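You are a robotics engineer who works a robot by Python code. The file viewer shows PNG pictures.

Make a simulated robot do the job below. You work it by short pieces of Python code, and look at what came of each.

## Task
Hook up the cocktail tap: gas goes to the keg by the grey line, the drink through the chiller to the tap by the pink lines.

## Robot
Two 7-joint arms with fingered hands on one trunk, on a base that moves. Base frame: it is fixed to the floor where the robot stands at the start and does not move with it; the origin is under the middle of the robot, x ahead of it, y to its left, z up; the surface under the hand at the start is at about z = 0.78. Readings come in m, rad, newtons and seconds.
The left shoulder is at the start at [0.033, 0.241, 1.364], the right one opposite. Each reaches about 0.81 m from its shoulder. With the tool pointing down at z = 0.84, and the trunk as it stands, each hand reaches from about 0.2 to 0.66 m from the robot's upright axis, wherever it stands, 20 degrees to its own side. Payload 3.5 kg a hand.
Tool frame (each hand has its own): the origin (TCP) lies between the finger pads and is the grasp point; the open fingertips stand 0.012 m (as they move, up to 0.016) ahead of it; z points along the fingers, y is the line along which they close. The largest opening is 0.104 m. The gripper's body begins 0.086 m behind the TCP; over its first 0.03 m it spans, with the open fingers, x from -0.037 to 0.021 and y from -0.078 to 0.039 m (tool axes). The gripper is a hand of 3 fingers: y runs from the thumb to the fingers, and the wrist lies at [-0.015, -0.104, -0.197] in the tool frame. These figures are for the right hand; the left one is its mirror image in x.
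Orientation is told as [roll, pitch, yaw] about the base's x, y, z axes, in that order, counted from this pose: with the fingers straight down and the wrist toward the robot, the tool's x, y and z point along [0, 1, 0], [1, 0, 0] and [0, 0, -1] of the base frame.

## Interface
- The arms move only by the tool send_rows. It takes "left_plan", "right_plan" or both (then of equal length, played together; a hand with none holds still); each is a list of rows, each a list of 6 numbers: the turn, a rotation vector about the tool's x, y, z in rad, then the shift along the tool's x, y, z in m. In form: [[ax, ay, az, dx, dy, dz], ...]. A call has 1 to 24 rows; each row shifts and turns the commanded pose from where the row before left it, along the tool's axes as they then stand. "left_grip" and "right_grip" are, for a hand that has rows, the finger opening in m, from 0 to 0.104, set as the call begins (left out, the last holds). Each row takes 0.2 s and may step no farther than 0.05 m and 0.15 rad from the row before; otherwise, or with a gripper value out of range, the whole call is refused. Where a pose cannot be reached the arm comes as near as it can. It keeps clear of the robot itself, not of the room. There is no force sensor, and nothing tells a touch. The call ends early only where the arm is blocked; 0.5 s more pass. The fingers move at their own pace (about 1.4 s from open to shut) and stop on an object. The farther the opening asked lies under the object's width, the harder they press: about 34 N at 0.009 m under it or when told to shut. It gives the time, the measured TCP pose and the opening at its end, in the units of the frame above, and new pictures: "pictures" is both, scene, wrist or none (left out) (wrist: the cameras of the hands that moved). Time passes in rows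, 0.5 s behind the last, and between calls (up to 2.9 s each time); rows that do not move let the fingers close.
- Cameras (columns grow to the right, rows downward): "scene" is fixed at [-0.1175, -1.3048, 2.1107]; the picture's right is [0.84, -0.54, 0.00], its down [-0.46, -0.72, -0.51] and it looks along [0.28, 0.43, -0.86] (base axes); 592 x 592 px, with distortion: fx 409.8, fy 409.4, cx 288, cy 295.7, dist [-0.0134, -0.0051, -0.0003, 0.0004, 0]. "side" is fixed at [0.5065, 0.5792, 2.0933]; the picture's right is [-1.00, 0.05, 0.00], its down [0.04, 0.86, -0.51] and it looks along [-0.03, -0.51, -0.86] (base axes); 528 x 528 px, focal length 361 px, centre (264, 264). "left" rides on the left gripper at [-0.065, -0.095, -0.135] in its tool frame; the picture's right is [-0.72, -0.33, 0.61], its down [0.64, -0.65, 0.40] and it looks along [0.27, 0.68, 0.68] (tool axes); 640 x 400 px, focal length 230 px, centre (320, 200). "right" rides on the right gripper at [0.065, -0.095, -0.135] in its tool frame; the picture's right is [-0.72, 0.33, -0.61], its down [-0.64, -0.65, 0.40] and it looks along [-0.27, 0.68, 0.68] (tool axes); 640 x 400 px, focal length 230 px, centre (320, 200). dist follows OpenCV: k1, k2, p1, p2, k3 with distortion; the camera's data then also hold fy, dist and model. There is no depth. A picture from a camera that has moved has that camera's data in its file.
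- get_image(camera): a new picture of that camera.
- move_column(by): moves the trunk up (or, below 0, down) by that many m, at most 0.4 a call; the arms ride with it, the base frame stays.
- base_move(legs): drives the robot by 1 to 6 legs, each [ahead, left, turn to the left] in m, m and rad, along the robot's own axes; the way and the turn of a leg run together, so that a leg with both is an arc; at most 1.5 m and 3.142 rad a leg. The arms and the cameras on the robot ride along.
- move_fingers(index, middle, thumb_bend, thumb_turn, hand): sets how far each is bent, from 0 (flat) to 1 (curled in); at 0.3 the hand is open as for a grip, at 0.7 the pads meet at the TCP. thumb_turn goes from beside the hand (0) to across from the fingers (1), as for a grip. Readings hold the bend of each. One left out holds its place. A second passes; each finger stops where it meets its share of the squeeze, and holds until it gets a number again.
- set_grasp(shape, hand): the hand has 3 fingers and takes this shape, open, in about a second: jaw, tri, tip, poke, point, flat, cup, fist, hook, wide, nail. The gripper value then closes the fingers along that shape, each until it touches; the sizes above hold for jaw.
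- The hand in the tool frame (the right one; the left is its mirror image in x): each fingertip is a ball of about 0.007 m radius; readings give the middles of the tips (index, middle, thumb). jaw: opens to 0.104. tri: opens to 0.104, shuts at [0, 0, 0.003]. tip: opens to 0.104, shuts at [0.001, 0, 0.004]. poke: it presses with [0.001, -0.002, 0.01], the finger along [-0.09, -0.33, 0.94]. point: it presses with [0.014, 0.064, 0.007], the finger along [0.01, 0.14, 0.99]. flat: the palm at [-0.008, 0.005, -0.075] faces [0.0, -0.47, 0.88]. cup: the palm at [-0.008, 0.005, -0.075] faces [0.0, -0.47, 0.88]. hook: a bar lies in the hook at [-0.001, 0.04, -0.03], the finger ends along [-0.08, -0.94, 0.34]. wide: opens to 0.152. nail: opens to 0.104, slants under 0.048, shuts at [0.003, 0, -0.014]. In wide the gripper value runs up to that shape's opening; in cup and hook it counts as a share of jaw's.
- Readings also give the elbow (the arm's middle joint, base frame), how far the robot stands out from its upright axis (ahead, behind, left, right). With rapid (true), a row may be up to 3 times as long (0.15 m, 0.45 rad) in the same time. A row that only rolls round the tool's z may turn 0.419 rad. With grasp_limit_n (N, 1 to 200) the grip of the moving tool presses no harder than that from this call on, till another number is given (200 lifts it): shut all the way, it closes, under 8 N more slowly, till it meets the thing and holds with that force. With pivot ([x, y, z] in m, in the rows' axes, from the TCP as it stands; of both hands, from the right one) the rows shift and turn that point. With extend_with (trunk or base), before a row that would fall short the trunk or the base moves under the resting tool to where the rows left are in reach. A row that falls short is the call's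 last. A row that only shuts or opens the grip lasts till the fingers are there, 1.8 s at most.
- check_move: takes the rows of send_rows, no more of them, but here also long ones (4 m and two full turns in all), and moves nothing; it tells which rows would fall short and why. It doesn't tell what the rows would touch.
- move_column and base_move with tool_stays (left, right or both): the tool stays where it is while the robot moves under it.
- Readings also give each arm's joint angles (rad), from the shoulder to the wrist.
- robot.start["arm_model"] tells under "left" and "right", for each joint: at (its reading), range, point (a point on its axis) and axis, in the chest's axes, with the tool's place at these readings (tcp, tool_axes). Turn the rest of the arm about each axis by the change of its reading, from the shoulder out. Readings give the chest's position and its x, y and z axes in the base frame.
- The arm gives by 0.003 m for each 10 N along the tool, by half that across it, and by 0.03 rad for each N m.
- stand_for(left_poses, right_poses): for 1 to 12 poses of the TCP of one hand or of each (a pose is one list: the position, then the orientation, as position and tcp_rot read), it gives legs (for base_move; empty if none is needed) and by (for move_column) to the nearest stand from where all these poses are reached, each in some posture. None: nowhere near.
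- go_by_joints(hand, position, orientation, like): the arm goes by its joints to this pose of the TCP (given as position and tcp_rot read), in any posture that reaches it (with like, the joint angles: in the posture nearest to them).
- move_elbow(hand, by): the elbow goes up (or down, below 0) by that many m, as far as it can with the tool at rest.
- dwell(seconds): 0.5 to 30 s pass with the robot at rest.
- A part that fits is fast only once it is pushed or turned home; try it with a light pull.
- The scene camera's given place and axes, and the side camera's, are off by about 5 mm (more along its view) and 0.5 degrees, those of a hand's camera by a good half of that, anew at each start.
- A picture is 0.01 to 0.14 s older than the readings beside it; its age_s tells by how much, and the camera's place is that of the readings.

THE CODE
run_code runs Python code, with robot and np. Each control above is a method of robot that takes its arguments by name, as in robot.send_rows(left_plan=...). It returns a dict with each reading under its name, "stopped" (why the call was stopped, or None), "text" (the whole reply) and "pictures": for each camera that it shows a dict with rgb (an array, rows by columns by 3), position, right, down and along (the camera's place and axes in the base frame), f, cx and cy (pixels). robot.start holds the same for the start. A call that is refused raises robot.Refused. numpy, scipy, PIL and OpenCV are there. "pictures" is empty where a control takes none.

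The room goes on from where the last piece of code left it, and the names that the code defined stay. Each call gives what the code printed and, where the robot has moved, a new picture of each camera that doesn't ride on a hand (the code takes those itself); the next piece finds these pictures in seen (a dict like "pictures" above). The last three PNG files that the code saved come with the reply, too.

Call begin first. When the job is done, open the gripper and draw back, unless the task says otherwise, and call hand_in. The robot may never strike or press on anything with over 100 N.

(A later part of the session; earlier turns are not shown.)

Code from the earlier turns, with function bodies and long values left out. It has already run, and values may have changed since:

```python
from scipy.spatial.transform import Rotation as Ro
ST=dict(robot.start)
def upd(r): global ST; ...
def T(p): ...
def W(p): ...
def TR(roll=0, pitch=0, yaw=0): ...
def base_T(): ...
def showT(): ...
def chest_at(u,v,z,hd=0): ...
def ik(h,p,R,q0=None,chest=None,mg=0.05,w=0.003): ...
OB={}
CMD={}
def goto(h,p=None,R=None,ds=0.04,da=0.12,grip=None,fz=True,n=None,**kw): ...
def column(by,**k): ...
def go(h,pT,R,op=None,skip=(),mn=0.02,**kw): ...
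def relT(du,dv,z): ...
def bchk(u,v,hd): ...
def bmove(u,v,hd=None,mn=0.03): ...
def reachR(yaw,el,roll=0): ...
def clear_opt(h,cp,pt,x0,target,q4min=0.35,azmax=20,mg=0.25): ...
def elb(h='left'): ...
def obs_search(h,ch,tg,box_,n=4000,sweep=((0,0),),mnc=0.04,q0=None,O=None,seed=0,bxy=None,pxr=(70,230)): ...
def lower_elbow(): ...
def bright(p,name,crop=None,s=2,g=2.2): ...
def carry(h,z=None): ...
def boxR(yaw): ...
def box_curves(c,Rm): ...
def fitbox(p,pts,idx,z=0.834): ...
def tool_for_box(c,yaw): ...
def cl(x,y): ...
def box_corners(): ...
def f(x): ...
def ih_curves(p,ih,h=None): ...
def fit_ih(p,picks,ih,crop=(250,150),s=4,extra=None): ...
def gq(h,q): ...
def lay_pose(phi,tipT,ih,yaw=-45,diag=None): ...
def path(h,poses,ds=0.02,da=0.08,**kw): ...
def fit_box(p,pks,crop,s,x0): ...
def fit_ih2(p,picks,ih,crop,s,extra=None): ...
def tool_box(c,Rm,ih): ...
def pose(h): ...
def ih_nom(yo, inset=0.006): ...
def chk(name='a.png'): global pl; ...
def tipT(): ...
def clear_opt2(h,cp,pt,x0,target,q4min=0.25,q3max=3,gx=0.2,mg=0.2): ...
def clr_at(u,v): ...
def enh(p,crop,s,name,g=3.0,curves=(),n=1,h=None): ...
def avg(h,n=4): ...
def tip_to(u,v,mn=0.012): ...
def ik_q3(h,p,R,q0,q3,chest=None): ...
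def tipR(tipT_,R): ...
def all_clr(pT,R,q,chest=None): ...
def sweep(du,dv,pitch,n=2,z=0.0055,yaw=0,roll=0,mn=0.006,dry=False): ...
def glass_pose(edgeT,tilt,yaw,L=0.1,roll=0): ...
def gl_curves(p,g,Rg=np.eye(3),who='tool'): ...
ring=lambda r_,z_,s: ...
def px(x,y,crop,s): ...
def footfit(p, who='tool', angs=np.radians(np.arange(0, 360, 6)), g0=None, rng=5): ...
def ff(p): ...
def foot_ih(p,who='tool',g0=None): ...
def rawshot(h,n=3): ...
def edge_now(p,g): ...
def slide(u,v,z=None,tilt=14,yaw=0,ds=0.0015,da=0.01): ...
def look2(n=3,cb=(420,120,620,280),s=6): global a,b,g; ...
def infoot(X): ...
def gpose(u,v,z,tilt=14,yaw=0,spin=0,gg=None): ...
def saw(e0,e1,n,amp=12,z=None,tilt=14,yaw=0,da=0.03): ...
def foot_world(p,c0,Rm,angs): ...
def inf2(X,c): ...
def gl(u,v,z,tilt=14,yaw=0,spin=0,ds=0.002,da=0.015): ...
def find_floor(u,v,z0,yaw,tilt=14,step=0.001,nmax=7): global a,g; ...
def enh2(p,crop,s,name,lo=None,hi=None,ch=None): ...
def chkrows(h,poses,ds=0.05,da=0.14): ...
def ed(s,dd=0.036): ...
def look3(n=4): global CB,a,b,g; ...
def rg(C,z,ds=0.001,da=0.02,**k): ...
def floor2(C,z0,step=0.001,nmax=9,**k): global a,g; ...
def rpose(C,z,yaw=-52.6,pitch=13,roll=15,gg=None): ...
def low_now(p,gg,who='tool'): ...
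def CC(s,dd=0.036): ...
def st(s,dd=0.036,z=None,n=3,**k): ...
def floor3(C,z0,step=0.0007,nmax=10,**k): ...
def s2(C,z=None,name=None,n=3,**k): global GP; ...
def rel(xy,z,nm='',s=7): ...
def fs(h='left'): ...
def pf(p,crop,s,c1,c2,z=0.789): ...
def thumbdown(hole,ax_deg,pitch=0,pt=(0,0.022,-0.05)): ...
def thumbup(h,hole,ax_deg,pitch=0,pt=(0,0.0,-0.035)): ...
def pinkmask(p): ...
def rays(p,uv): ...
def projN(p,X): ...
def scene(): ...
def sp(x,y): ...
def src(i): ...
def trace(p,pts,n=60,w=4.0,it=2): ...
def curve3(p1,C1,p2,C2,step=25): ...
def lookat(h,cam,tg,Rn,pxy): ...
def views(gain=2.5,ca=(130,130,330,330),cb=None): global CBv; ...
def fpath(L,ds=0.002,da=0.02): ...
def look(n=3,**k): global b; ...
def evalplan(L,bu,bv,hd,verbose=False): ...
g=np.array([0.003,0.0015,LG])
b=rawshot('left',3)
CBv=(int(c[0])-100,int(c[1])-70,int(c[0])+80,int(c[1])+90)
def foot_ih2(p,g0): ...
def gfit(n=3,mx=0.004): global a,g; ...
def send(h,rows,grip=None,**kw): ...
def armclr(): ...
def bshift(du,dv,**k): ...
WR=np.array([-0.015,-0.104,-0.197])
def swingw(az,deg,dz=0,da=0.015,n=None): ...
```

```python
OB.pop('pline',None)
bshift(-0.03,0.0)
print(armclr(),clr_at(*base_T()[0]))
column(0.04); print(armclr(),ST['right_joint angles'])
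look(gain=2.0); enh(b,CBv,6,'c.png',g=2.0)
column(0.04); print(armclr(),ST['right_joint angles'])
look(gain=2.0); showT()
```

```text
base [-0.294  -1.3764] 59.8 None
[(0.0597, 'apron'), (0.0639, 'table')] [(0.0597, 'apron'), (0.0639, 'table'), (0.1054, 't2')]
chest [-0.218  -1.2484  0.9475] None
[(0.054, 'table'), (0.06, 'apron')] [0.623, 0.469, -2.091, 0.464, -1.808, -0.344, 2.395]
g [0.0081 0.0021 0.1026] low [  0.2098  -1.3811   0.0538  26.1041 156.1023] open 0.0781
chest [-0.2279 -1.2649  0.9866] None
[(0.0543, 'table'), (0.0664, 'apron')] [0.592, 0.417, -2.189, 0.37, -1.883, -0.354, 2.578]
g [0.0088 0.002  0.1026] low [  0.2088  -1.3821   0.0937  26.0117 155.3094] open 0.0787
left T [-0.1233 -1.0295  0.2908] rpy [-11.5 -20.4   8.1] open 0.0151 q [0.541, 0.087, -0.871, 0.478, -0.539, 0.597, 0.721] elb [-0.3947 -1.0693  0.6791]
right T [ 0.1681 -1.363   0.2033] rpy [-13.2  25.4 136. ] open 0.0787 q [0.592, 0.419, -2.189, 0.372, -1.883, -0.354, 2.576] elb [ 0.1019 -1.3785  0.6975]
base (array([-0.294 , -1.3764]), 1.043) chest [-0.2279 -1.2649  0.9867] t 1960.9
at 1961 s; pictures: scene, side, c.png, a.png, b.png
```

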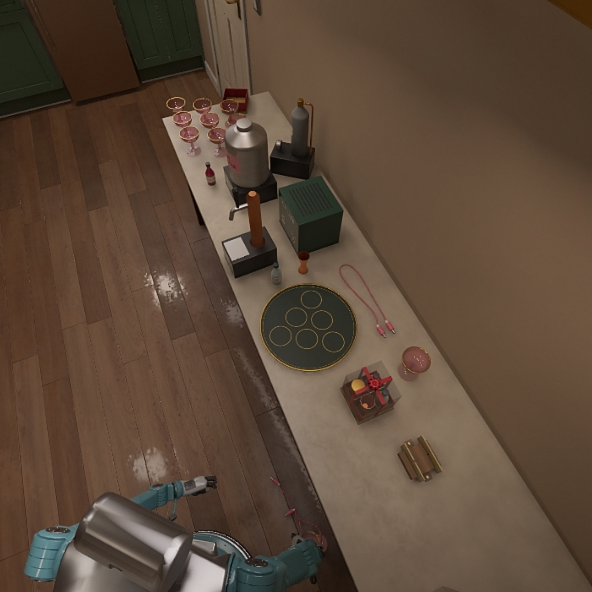

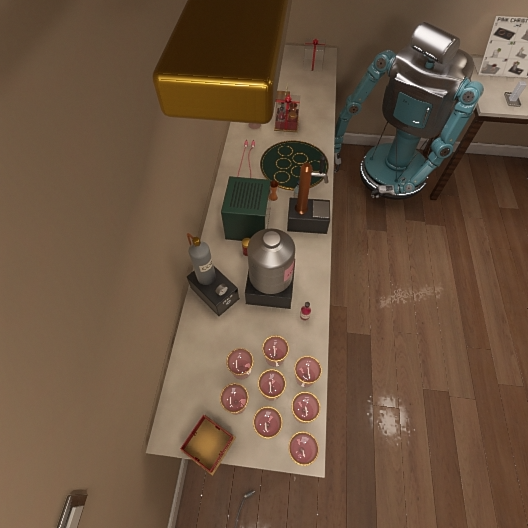

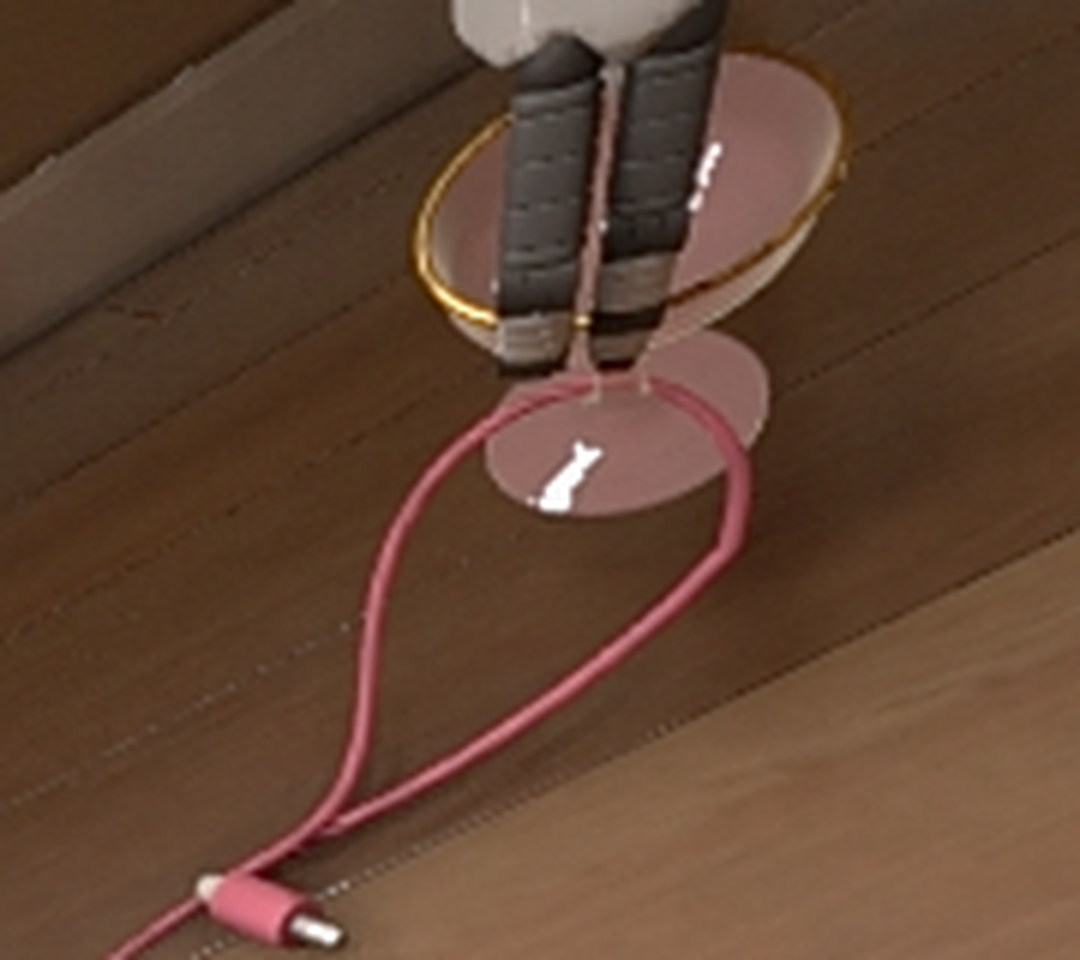

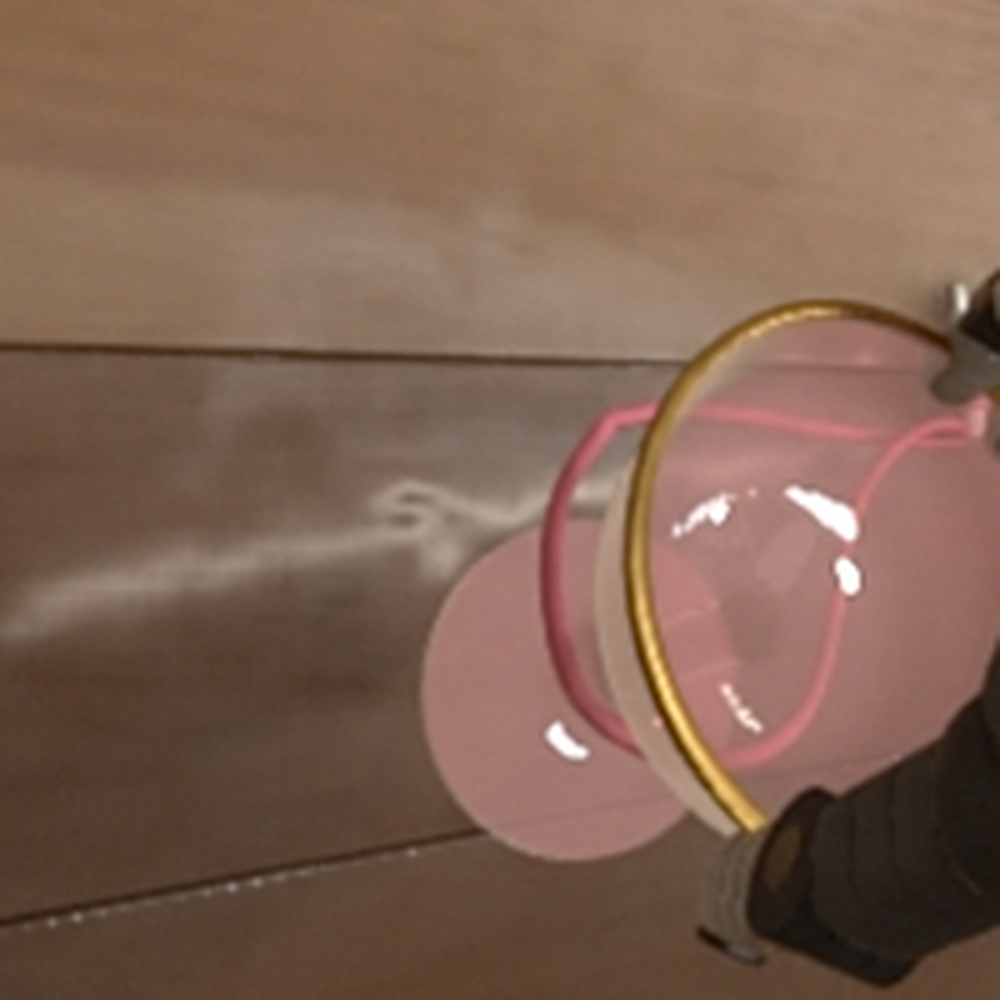

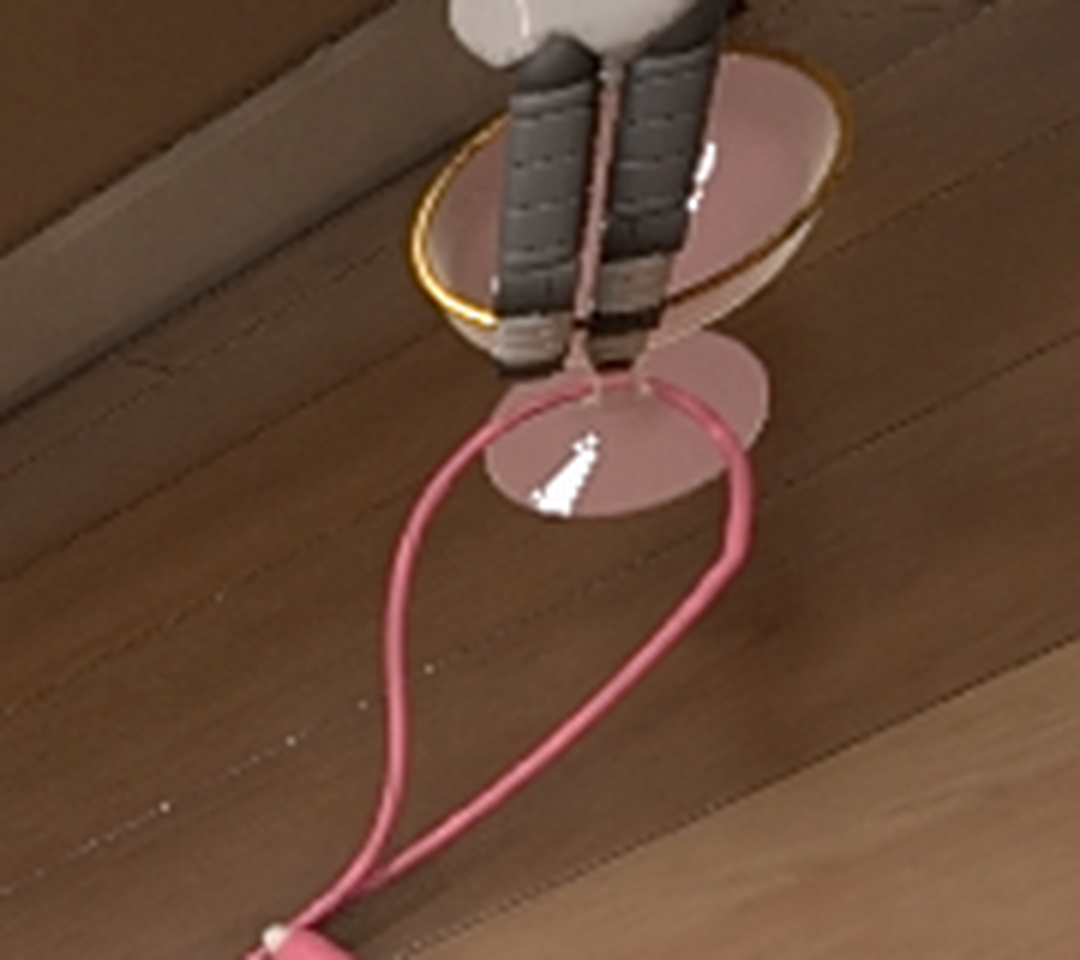

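```python
def tiltf(az,deg,d=(0,0,0),da=0.03,ds=0.005,yaw=0):
    p0,Ra,_=CMD['right']; w=p0+Ra@g
    ax=W(np.array([np.sin(np.radians(az)),-np.cos(np.radians(az)),0])); n=max(2,int(max(abs(deg),abs(yaw))/4)+1); ps=[]
    for t in np.linspace(0,1,n+1)[1:]:
        Rr=Ro.from_euler('z',np.radians(yaw)*t).as_matrix()@Ro.from_rotvec(ax*np.radians(deg)*t).as_matrix(); ps.append((T(w+Rr@(p0-w))+np.array(d)*t,Rr@Ra))
    return path('right',ps,ds=ds,da=da)
goto('left',CMD['left'][0]+W([-0.02,-0.03,0.03]),CMD['left'][1],fz=False)
tiltf(-80,12,(-0.02,0,0.022)); print(armclr())
column(0.05); print(armclr(),ST['right_joint angles'])
bshift(0,0.05)
look(gain=2.0); enh(b,(340,60,640,400),3,'b.png',g=2.0); print(armclr(),clr_at(*base_T()[0]))
```

```text
left T [-0.1438 -1.0628  0.3218] err mm [-0.7 -3.5  1.1] fk [-1.3 -3.2  0.3] rot [-0.  1.  0.] open 0.0151
right T [ 0.1456 -1.3473  0.2165] err mm [ 1.3 -2.5 -1.3] rot [-0. -4. -1.] q [0.859, 0.405, -2.508, 0.768, -0.367, -0.194, 1.314]
[(0.0224, 'table'), (0.0371, 'apron')]
chest [-0.2399 -1.2855  1.0369] None
[(0.02, 'table'), (0.0453, 'apron')] [0.728, 0.45, -2.194, 0.696, 0.251, -0.113, 0.426]
base [-0.29   -1.3252] 60.0 None
g [0.008  0.0029 0.1026] low [  0.1893  -1.3301   0.1604  33.7829 140.6189] open 0.0795
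[(0.0207, 'table'), (0.046, 'apron')] [(0.0207, 'table'), (0.046, 'apron'), (0.0992, 't2')]
at 1968 s; pictures: scene, side, a.png, b.png
```

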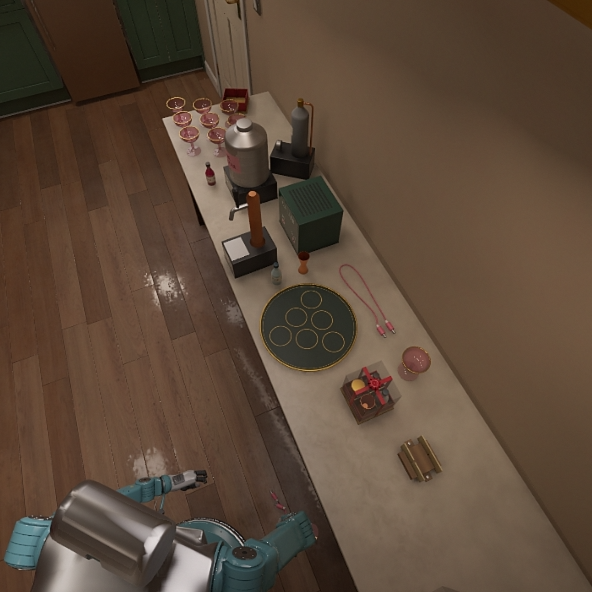

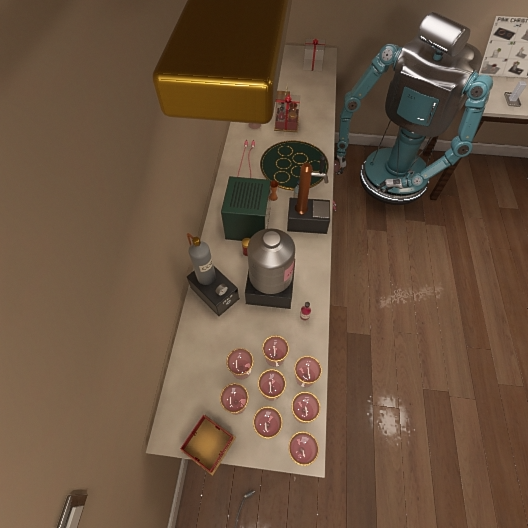

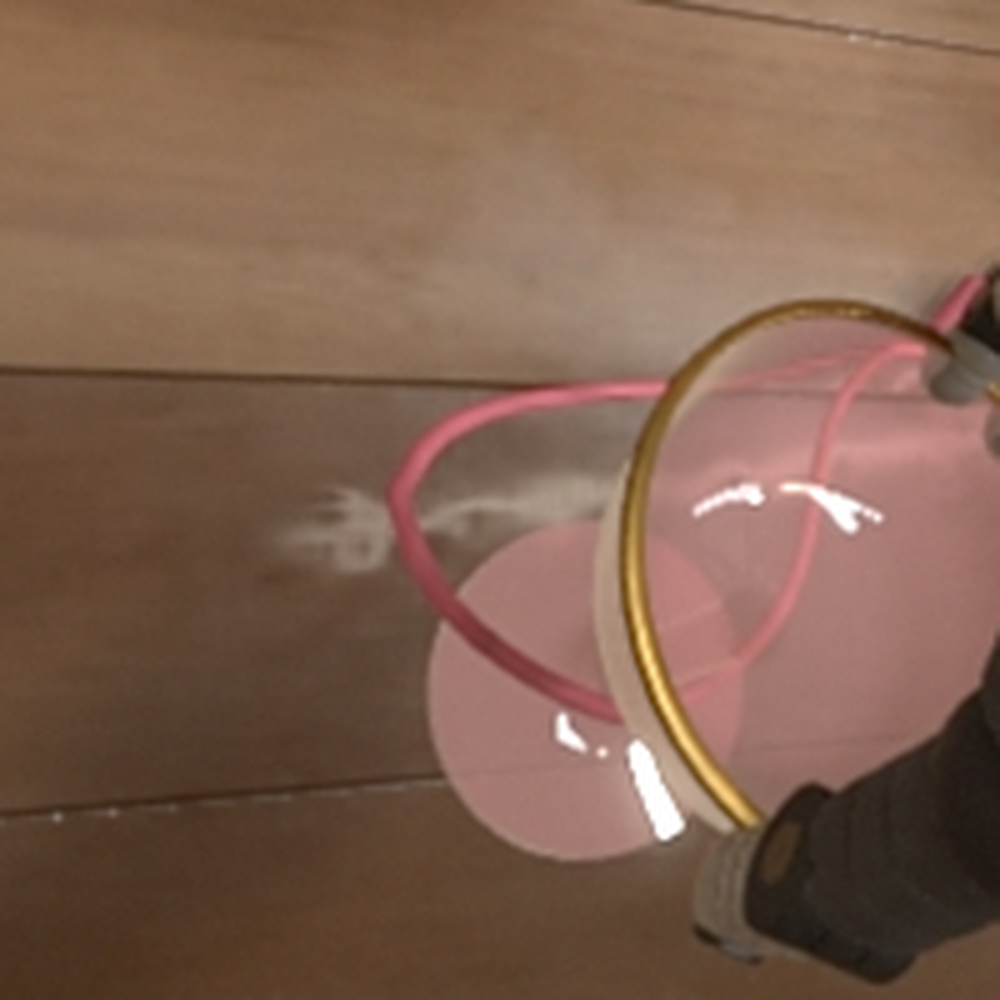

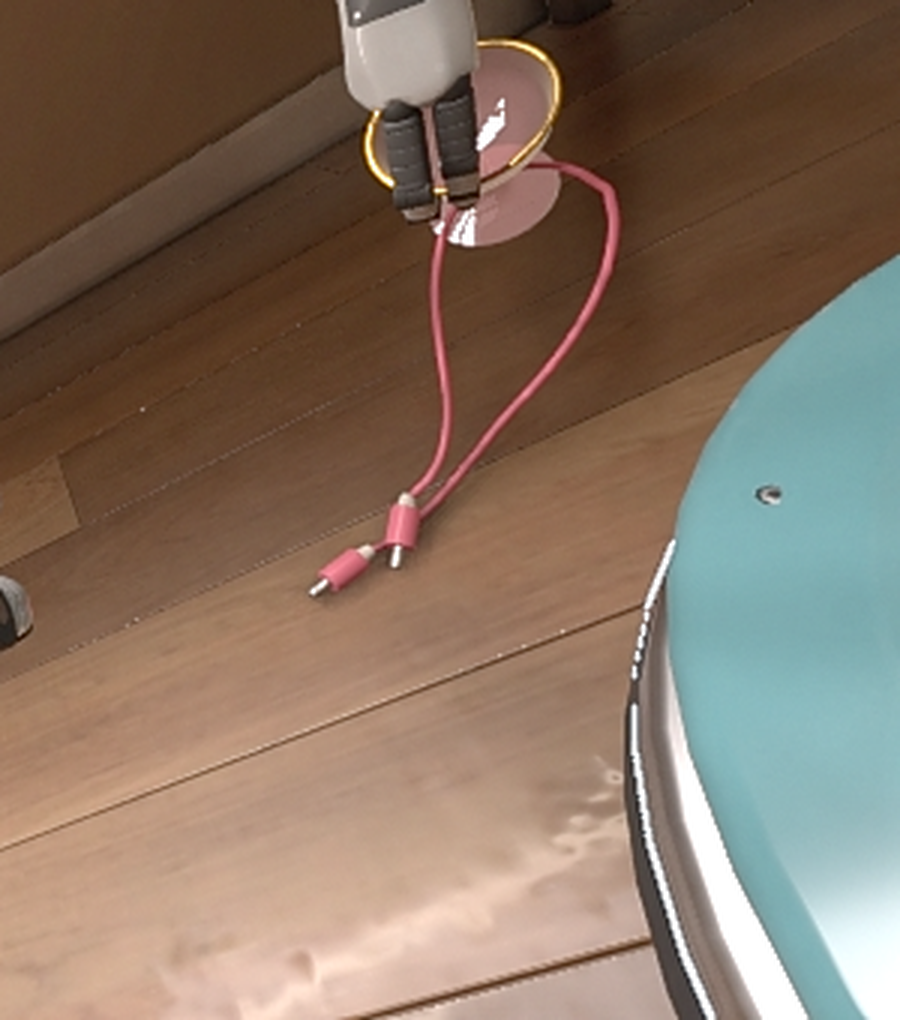

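```python
def shiftr(d,ds=0.005): return goto('right',CMD['right'][0]+W(np.array(d)),CMD['right'][1],ds=ds,fz=False)
for i in range(2):
    shiftr((-0.03,0,0)); column(0.06); bshift(0,0.05); print(armclr(),clr_at(*base_T()[0]),ST['right_joint angles'])
look(gain=2.0); enh(b,(340,60,640,400),3,'b.png',g=2.0)
```

```text
right T [ 0.116  -1.296   0.2665] err mm [ 0.3 -1.6  0.9] fk [-0.2 -1.2  1.3] rot [ 1. -1.  1.] open 0.08
chest [-0.2529 -1.255   1.0966] None
base [-0.2925 -1.2768] 60.1 None
[(0.0448, 'table'), (0.0737, 'apron')] [(0.0448, 'table'), (0.0737, 'apron'), (0.1022, 't2')] [0.593, 0.436, -1.939, 0.689, 0.621, -0.19, -0.152]
right T [ 0.0843 -1.2448  0.327 ] err mm [-0.9  2.1  0.1] fk [ 0.6  0.9 -0.6] rot [-0.  0. -2.] open 0.0796
chest [-0.263  -1.2249  1.1574] None
base [-0.2954 -1.23  ] 59.8 None
[(0.0835, 'table'), (0.1128, 'apron')] [(0.0835, 'table'), (0.1128, 'apron'), (0.1168, 't2')] [0.41, 0.417, -1.527, 0.7, 0.635, -0.314, -0.525]
g [0.0084 0.0028 0.1026] low [  0.1283  -1.2322   0.2802  33.469  140.3565] open 0.0796
at 1980 s; pictures: scene, side, a.png, b.png
```

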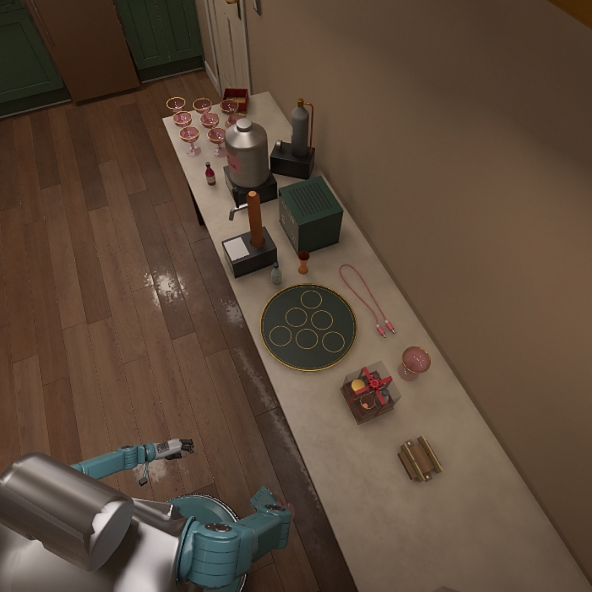

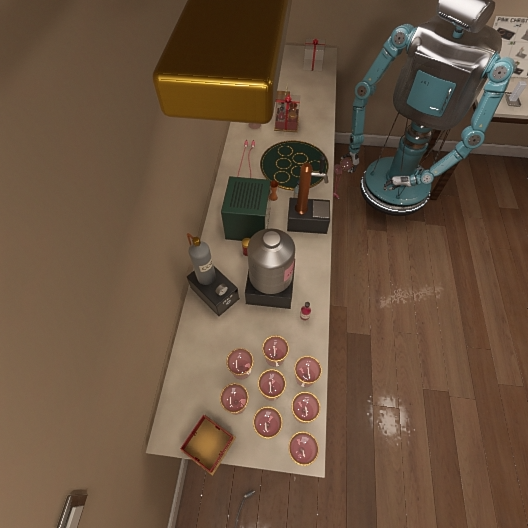

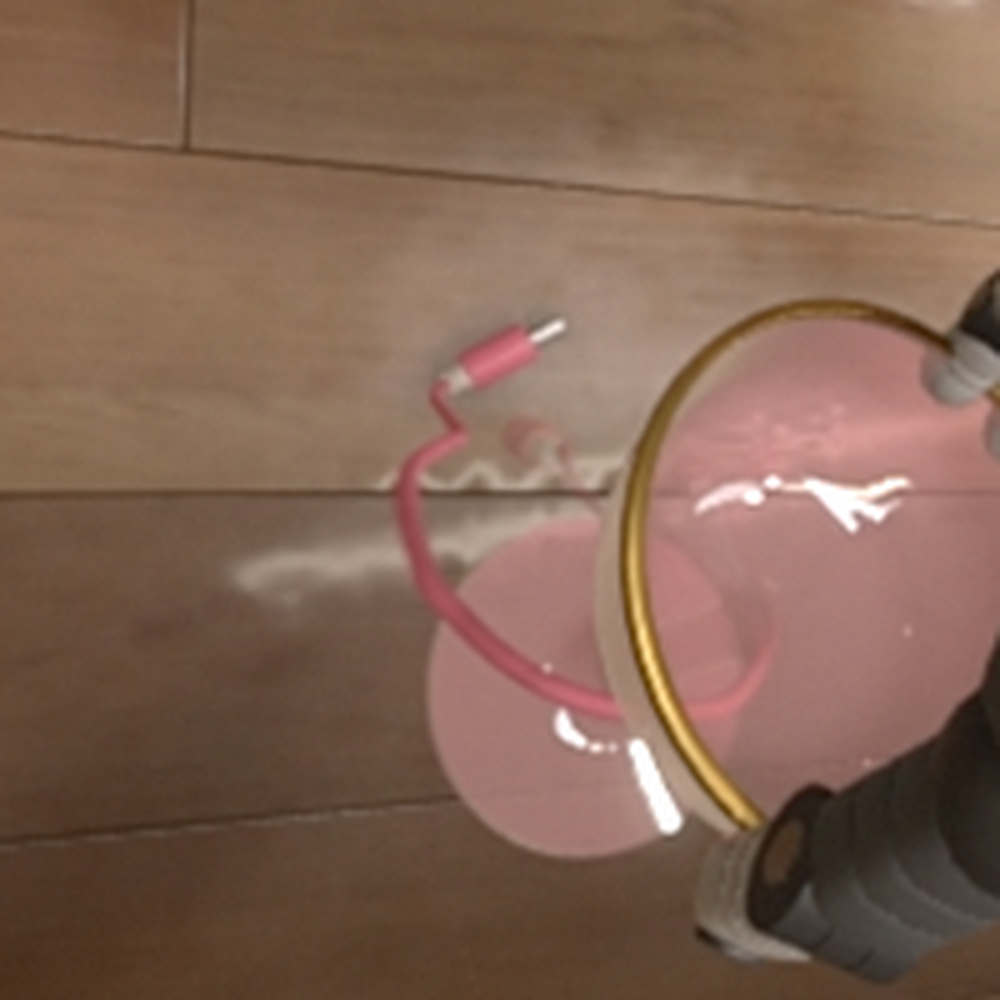

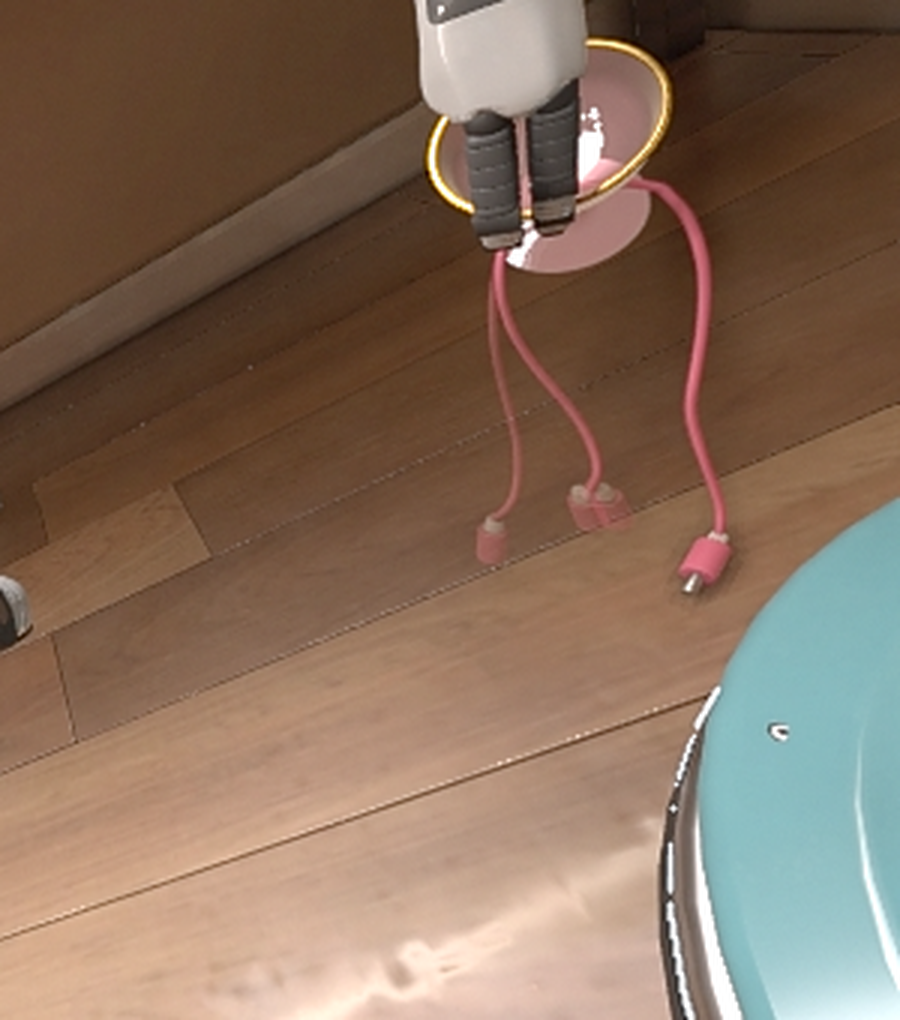

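```python
goto('left',CMD['left'][0]+W([-0.04,-0.02,0.05]),CMD['left'][1],fz=False)
shiftr((-0.03,0,0.01)); column(0.07); column(0.07); print(armclr(),clr_at(*base_T()[0]),ST['right_joint angles'])
upd(robot.dwell(seconds=3))
look(n=1,gain=2.0); enh(b,(340,60,640,400),3,'b.png',g=2.0); showT()
```

```text
left T [-0.1867 -0.9311  0.541 ] err mm [-1.4  0.4  1. ] fk [-1.4  0.4  0.7] rot [-0.  7. -1.] open 0.0151
right T [ 0.0552 -1.1977  0.3971] err mm [-0.8 -0.9  1.6] fk [-1.9 -1.1  1.4] rot [0. 0. 0.] open 0.0796
chest [-0.2739 -1.1935  1.2277] None
chest [-0.2829 -1.2088  1.2959] None
[(0.1359, 'table'), (0.1619, 'apron')] [(0.1359, 'table'), (0.1619, 'apron'), (0.1979, 't2')] [0.188, 0.354, -1.065, 0.752, 0.508, -0.485, -0.813]
g [0.008  0.0026 0.1026] low [  0.0981  -1.2329   0.4308  33.5882 140.7002] open 0.0796
left T [-0.184  -0.9313  0.6807] rpy [-11.2 -20.4   8.1] open 0.0151 q [0.368, 0.494, -1.351, 1.155, 0.03, 0.229, 0.668] elb [-0.5403 -0.9324  1.0314]
right T [ 0.0554 -1.1977  0.5362] rpy [ -4.6  34.5 140.3] open 0.0796 q [0.188, 0.356, -1.065, 0.756, 0.506, -0.487, -0.812] elb [ 0.0307 -1.3118  1.0073]
base (array([-0.2953, -1.2298]), 1.043) chest [-0.283  -1.2089  1.296 ] t 1993.5
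at 1994 s; pictures: scene, side, a.png, b.png
```

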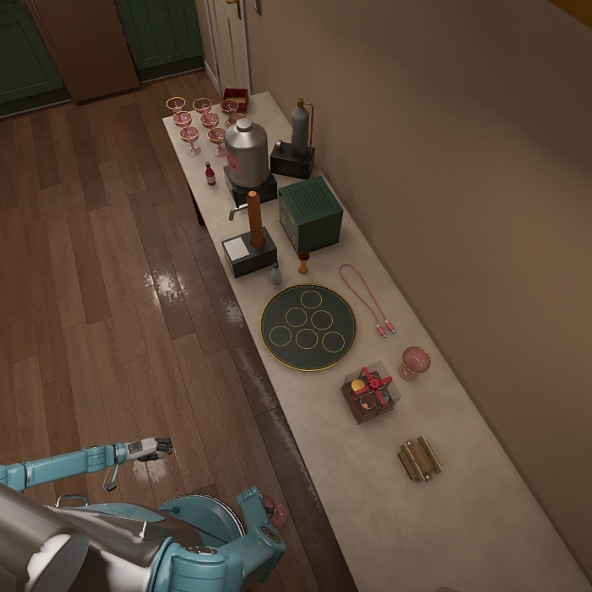

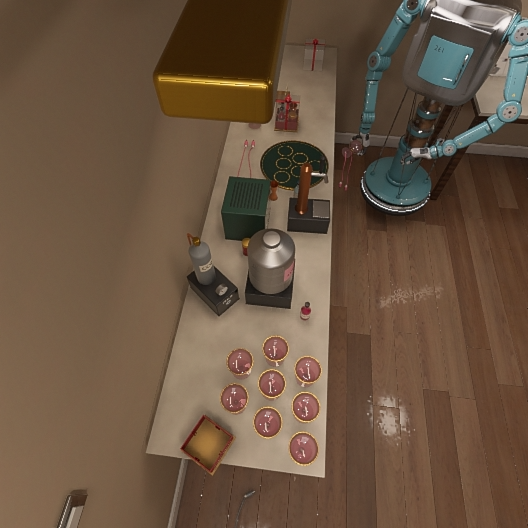

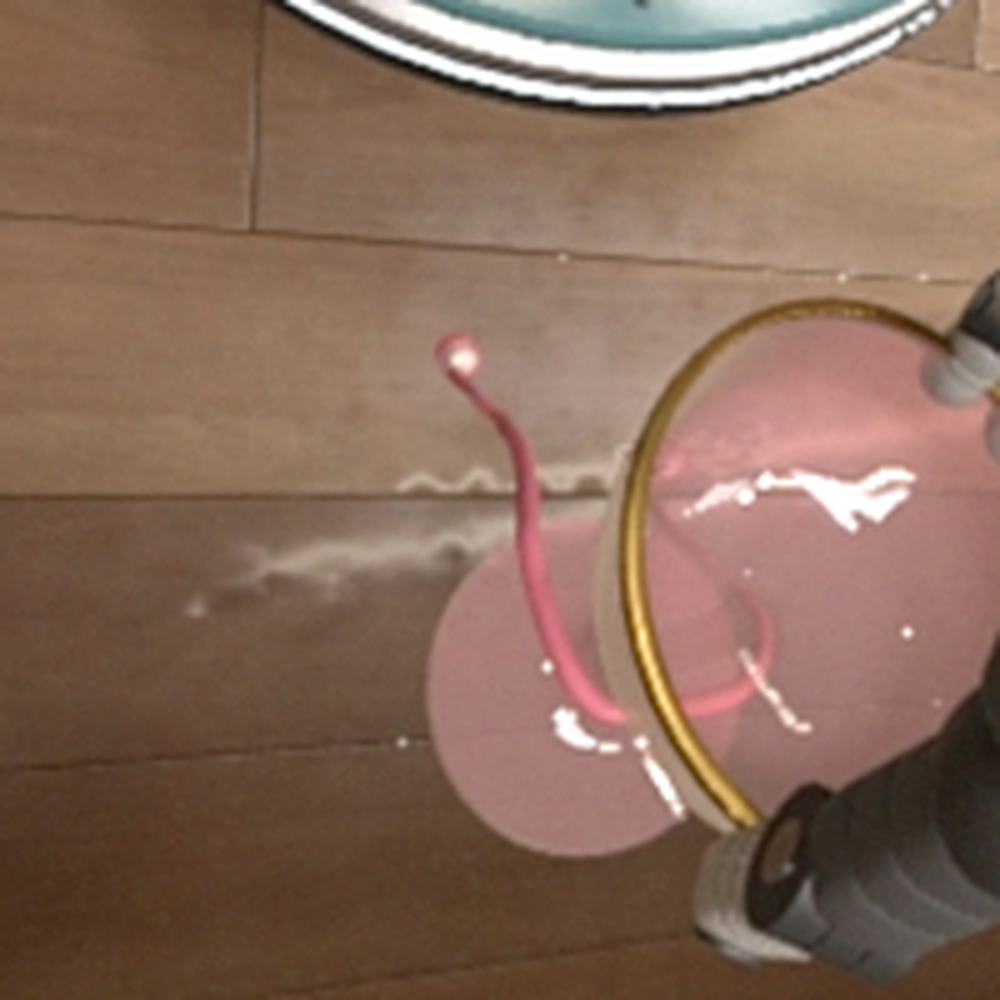

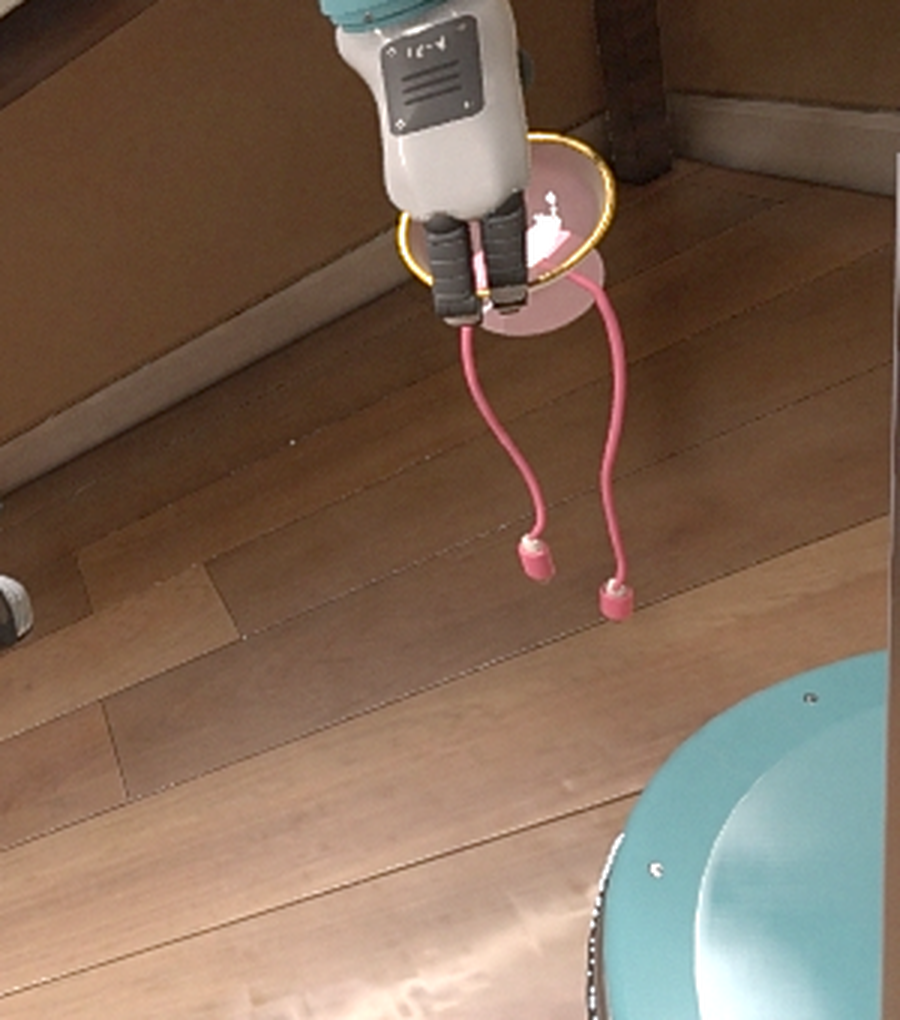

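```python
q=np.array(ST['right_joint angles'])
for zc in (1.55,1.65):
  for hd in (0,30):
    ch=chest_at(-0.10,-0.70,zc,hd)
    for yw in (20,45,70):
        out=[]
        for z in (1.22,1.0,0.80):
            p,R=rpose((0.42,-0.73),z,yaw=hd+yw,pitch=28,roll=0)
            qq,e=ik('right',W(p),R,[0.8,0.7,-0.8,1.5,0.3,-1.5,0],ch,mg=0.05); out.append('%s %.3f'%(qq.round(1),e))
        print(zc,hd,yw,' | '.join(out))
```

```text
1.55 0 20 [ 1.4 -0.2 -0.6  0.4  0.6 -1.6  0.1] 0.001 | [ 1.1 -0.3 -0.7  0.2  0.5 -1.1  0.1] 0.029 | [ 0.8 -0.2 -0.9  0.2  0.6 -0.6  0.2] 0.111
1.55 0 45 [ 1.5 -0.3 -0.6  0.3  0.6 -1.5 -0.3] 0.003 | [ 1.1 -0.3 -0.7  0.2  0.5 -1.1 -0.4] 0.033 | [ 0.8 -0.2 -0.9  0.2  0.6 -0.6 -0.3] 0.115
1.55 0 70 [ 1.4 -0.4 -0.6  0.3  0.7 -1.6 -0.7] 0.001 | [ 1.1 -0.3 -0.7  0.2  0.6 -1.1 -0.8] 0.031 | [ 0.8 -0.3 -0.9  0.2  0.7 -0.6 -0.8] 0.112
1.55 30 20 [ 1.   0.6 -0.6  1.5  0.9 -2.   0.1] 0.000 | [ 0.7  0.5 -0.6  1.2  0.7 -1.4 -0. ] 0.000 | [ 0.7  0.1 -0.6  0.2  0.7 -0.7 -0.4] 0.033
1.55 30 45 [ 1.   0.5 -0.6  1.5  1.  -2.  -0.2] 0.000 | [ 0.7  0.5 -0.7  1.2  0.8 -1.4 -0.4] 0.000 | [ 0.7  0.1 -0.6  0.2  0.7 -0.7 -0.9] 0.031
1.55 30 70 [ 1.   0.6 -0.7  1.6  1.1 -2.  -0.5] 0.000 | [ 0.7  0.5 -0.8  1.3  0.9 -1.5 -0.7] 0.000 | [ 0.7  0.1 -0.6  0.2  0.7 -0.8 -1.3] 0.023
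1.65 0 20 [ 1.3 -0.3 -0.6  0.2  0.5 -1.3  0.1] 0.004 | [ 1.  -0.2 -0.8  0.2  0.5 -0.8  0.1] 0.063 | [ 0.7 -0.2 -1.1  0.2  0.6 -0.4  0.3] 0.171
1.65 0 45 [ 1.3 -0.3 -0.6  0.2  0.6 -1.3 -0.3] 0.009 | [ 1.  -0.3 -0.8  0.2  0.6 -0.8 -0.3] 0.067 | [ 0.7 -0.2 -0.9  0.2  0.6 -0.4 -0.3] 0.174
1.65 0 70 [ 1.3 -0.4 -0.8  0.2  0.7 -1.4 -0.7] 0.007 | [ 0.9 -0.3 -0.8  0.2  0.6 -0.9 -0.8] 0.065 | [ 0.7 -0.2 -1.   0.2  0.8 -0.5 -0.8] 0.171
1.65 30 20 [ 0.8  0.5 -0.6  1.5  0.8 -1.7  0.1] 0.000 | [ 0.7  0.3 -0.6  0.8  0.7 -1.1 -0.2] 0.000 | [ 0.6  0.1 -0.8  0.2  0.8 -0.4 -0.4] 0.098
1.65 30 45 [ 0.8  0.5 -0.6  1.5  0.9 -1.7 -0.3] 0.000 | [ 0.7  0.3 -0.7  0.8  0.7 -1.1 -0.6] 0.000 | [ 0.6  0.1 -0.8  0.2  0.9 -0.5 -0.9] 0.095
1.65 30 70 [ 0.8  0.6 -0.7  1.5  1.  -1.7 -0.6] 0.000 | [ 0.7  0.3 -0.8  0.9  0.8 -1.2 -0.9] 0.000 | [ 0.6  0.1 -0.7  0.2  0.9 -0.5 -1.3] 0.088
at 1994 s; pictures: none, as the robot has not moved
```

```python
go('left',relT(0.40,0.25,0.85),TR(0,-10,50))
shiftr((-0.02,0,0.02))
column(0.16); print(armclr()); column(0.16); print(armclr(),ST['right_joint angles'])
for C,z,yw in (((0.09,-1.22),0.95,135),((0.12,-1.20),1.10,130),((0.14,-1.18),1.25,125)):
    p,R=rpose(C,z,yaw=yw,pitch=31,roll=3)
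    go('right',p,R,ds=0.012,da=0.03,fz=False,mn=0.04); print(ST['right_joint angles'])
upd(robot.dwell(seconds=1))
a=rawshot('right',1); enh(a,(0,0,640,400),2,'a.png',g=1.3); showT()
```

```text
sim left ikerr 0.0000 [(0.3356, 'a:t2'), (0.3371, 'h:t2'), (0.3796, 'h:table'), (0.4054, 'h:apron')] other 0.283 q [ 0.06  0.91 -0.67  2.04  0.03 -0.79  0.93]
left T [-0.311  -0.758   0.8481] err mm [-1.2  0.3 -1.9] fk [-2.6  0.4 -1.5] rot [-0. -1.  3.] open 0.0151
right T [ 0.0349 -1.1979  0.5559] err mm [-0.5 -0.3  0.1] fk [-0.8 -0.2  0.5] rot [ 1.  1. -1.] open 0.0796
chest [-0.2922 -1.2255  1.4562] None
[(0.182, 'table'), (0.2157, 'apron')]
chest [-0.2947 -1.2296  1.6158] None
[(0.2875, 'table'), (0.3217, 'apron')] [0.077, 0.36, -0.939, 0.902, 0.407, -0.621, -0.81]
sim right ikerr 0.0000 [(0.2028, 'h:table'), (0.2375, 'h:apron'), (0.3093, 'a:table'), (0.343, 'a:apron')] other 0.351 q [-0.04  0.79 -0.77  1.86  0.54 -1.15 -0.55]
right T [ 0.0568 -1.1815  1.0582] err mm [0.6 0.6 1.1] fk [-0.4 -0.1  0.6] rot [ 0. -2.  2.] open 0.0796
[-0.04, 0.789, -0.773, 1.861, 0.538, -1.152, -0.55]
sim right ikerr 0.0000 [(0.3222, 'h:table'), (0.3555, 'h:apron'), (0.3829, 'h:gift'), (0.3889, 'a:wallS')] other 0.351 q [ 0.09  0.98 -0.58  2.23  0.83 -1.5  -0.39]
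right T [ 0.0911 -1.1588  1.2084] err mm [1.6 0.5 1.3] fk [ 0.7 -0.1 -0.1] rot [ 0. -2.  3.] open 0.0796
[0.099, 0.984, -0.586, 2.227, 0.834, -1.494, -0.394]
sim right ikerr 0.0000 [(0.4022, 'a:wallS'), (0.4401, 'h:gift'), (0.445, 'h:table'), (0.4751, 'h:apron')] other 0.351 q [ 0.46  1.   -0.41  2.33  1.24 -1.88 -0.22]
right T [ 0.1158 -1.1355  1.3569] err mm [ 2.6  1.3 -0.2] fk [3.4 1.4 0.4] rot [-7.  3. -2.] open 0.0796
[0.524, 1.066, -0.503, 2.32, 1.271, -1.808, -0.209]
left T [-0.3084 -0.7562  1.1705] rpy [  0.1 -10.   50. ] open 0.0151 q [-0.133, 0.597, -0.323, 1.962, 0.206, -0.831, 0.417] elb [-0.6376 -1.0153  1.3622]
right T [ 0.1154 -1.1362  1.3586] rpy [ -2.9  31.2 124.2] open 0.0796 q [0.527, 1.063, -0.504, 2.32, 1.271, -1.812, -0.206] elb [ 0.1959 -1.3722  1.4945]
base (array([-0.2953, -1.2298]), 1.043) chest [-0.2934 -1.2287  1.6182] t 2019.0
at 2020 s; pictures: scene, side, a.png
```

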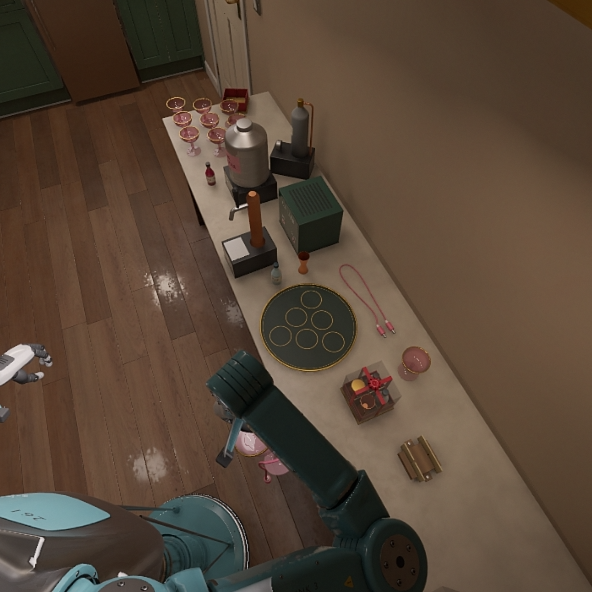

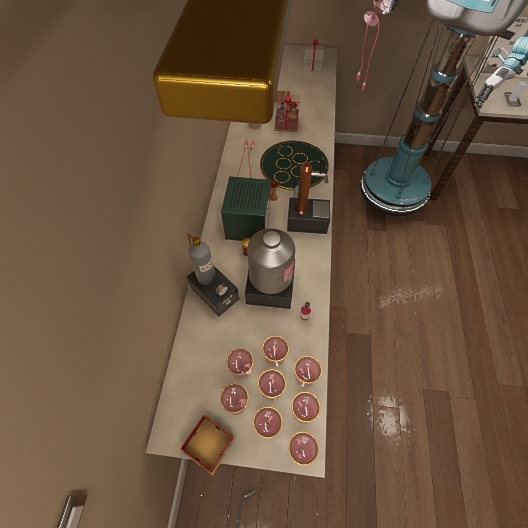

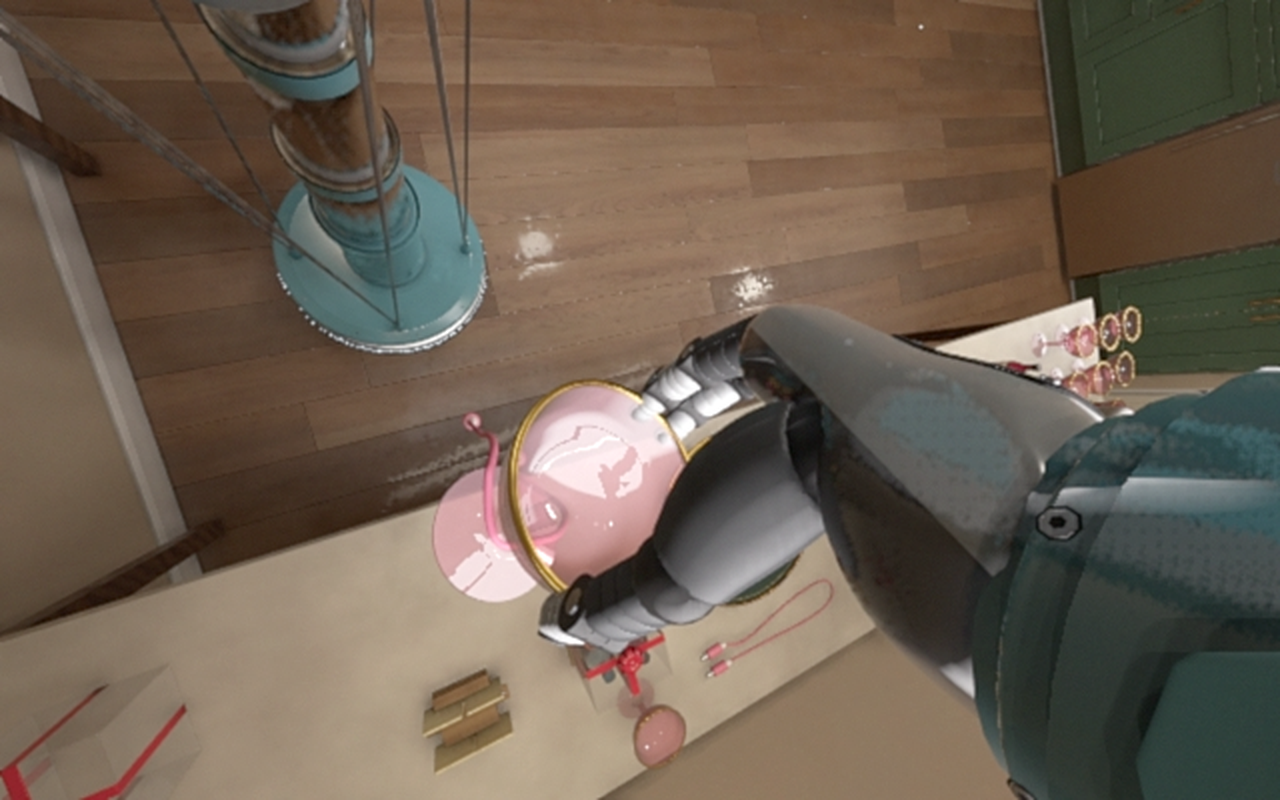

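```python
bmove(-0.12,-1.25,None,mn=0.04)
p,R=rpose((0.40,-1.23),1.25,yaw=110,pitch=29,roll=0)
go('right',p,R,ds=0.008,da=0.03,fz=False,mn=0.04); print(ST['right_joint angles'])
for cam in [(0.05,-0.95,1.25),(0.0,-0.92,1.25)]:
  for yw in (-10,10,30):
    p,R=lookat('left',cam,(0.41,-1.3,0.9),TR(0,-20,yw),(490,200))
    q,e=ik('left',W(p),R,np.array(ST['left_joint angles']),mg=0.1); print(cam,yw,p,q.round(2),'%.4f'%e)
```

```text
bchk [(0.0419, 't2'), (0.3559, 'gift'), (0.382, 'wallS')]
base [-0.1238 -1.2496] 60.2
sim right ikerr 0.0000 [(0.365, 'a:wallS'), (0.373, 'a:wall'), (0.3762, 'h:wall'), (0.4066, 'h:gift')] other 0.351 q [ 0.33  1.32 -0.31  2.02  1.42 -1.57 -0.35]
right T [ 0.392  -1.1804  1.3574] err mm [ 0.7  2.3 -0.3] fk [-0.5  1.5 -1.3] rot [-1. -0. -3.] open 0.0796
[0.412, 1.351, -0.41, 2.021, 1.44, -1.536, -0.339]
(0.05, -0.95, 1.25) -10 [ 0.2056 -0.9549  1.1649] [ 0.49 -0.27 -0.26  0.79  1.12 -1.06 -1.39] 0.0004
(0.05, -0.95, 1.25) 10 [ 0.1928 -0.9479  1.1447] [ 0.49 -0.25 -0.26  0.76  1.07 -1.01 -1.17] 0.0004
(0.05, -0.95, 1.25) 30 [ 0.1756 -0.9456  1.1248] [ 0.46 -0.22 -0.28  0.77  1.02 -0.97 -0.91] 0.0004
(0.0, -0.92, 1.25) -10 [ 0.1595 -0.9247  1.1725] [ 0.42 -0.15 -0.23  0.95  1.21 -1.16 -1.38] 0.0003
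(0.0, -0.92, 1.25) 10 [ 0.148  -0.9184  1.1522] [ 0.42 -0.13 -0.23  0.91  1.17 -1.11 -1.18] 0.0003
(0.0, -0.92, 1.25) 30 [ 0.1323 -0.9166  1.1318] [ 0.4  -0.11 -0.24  0.9   1.12 -1.07 -0.95] 0.0003
at 2026 s; pictures: scene, side
```

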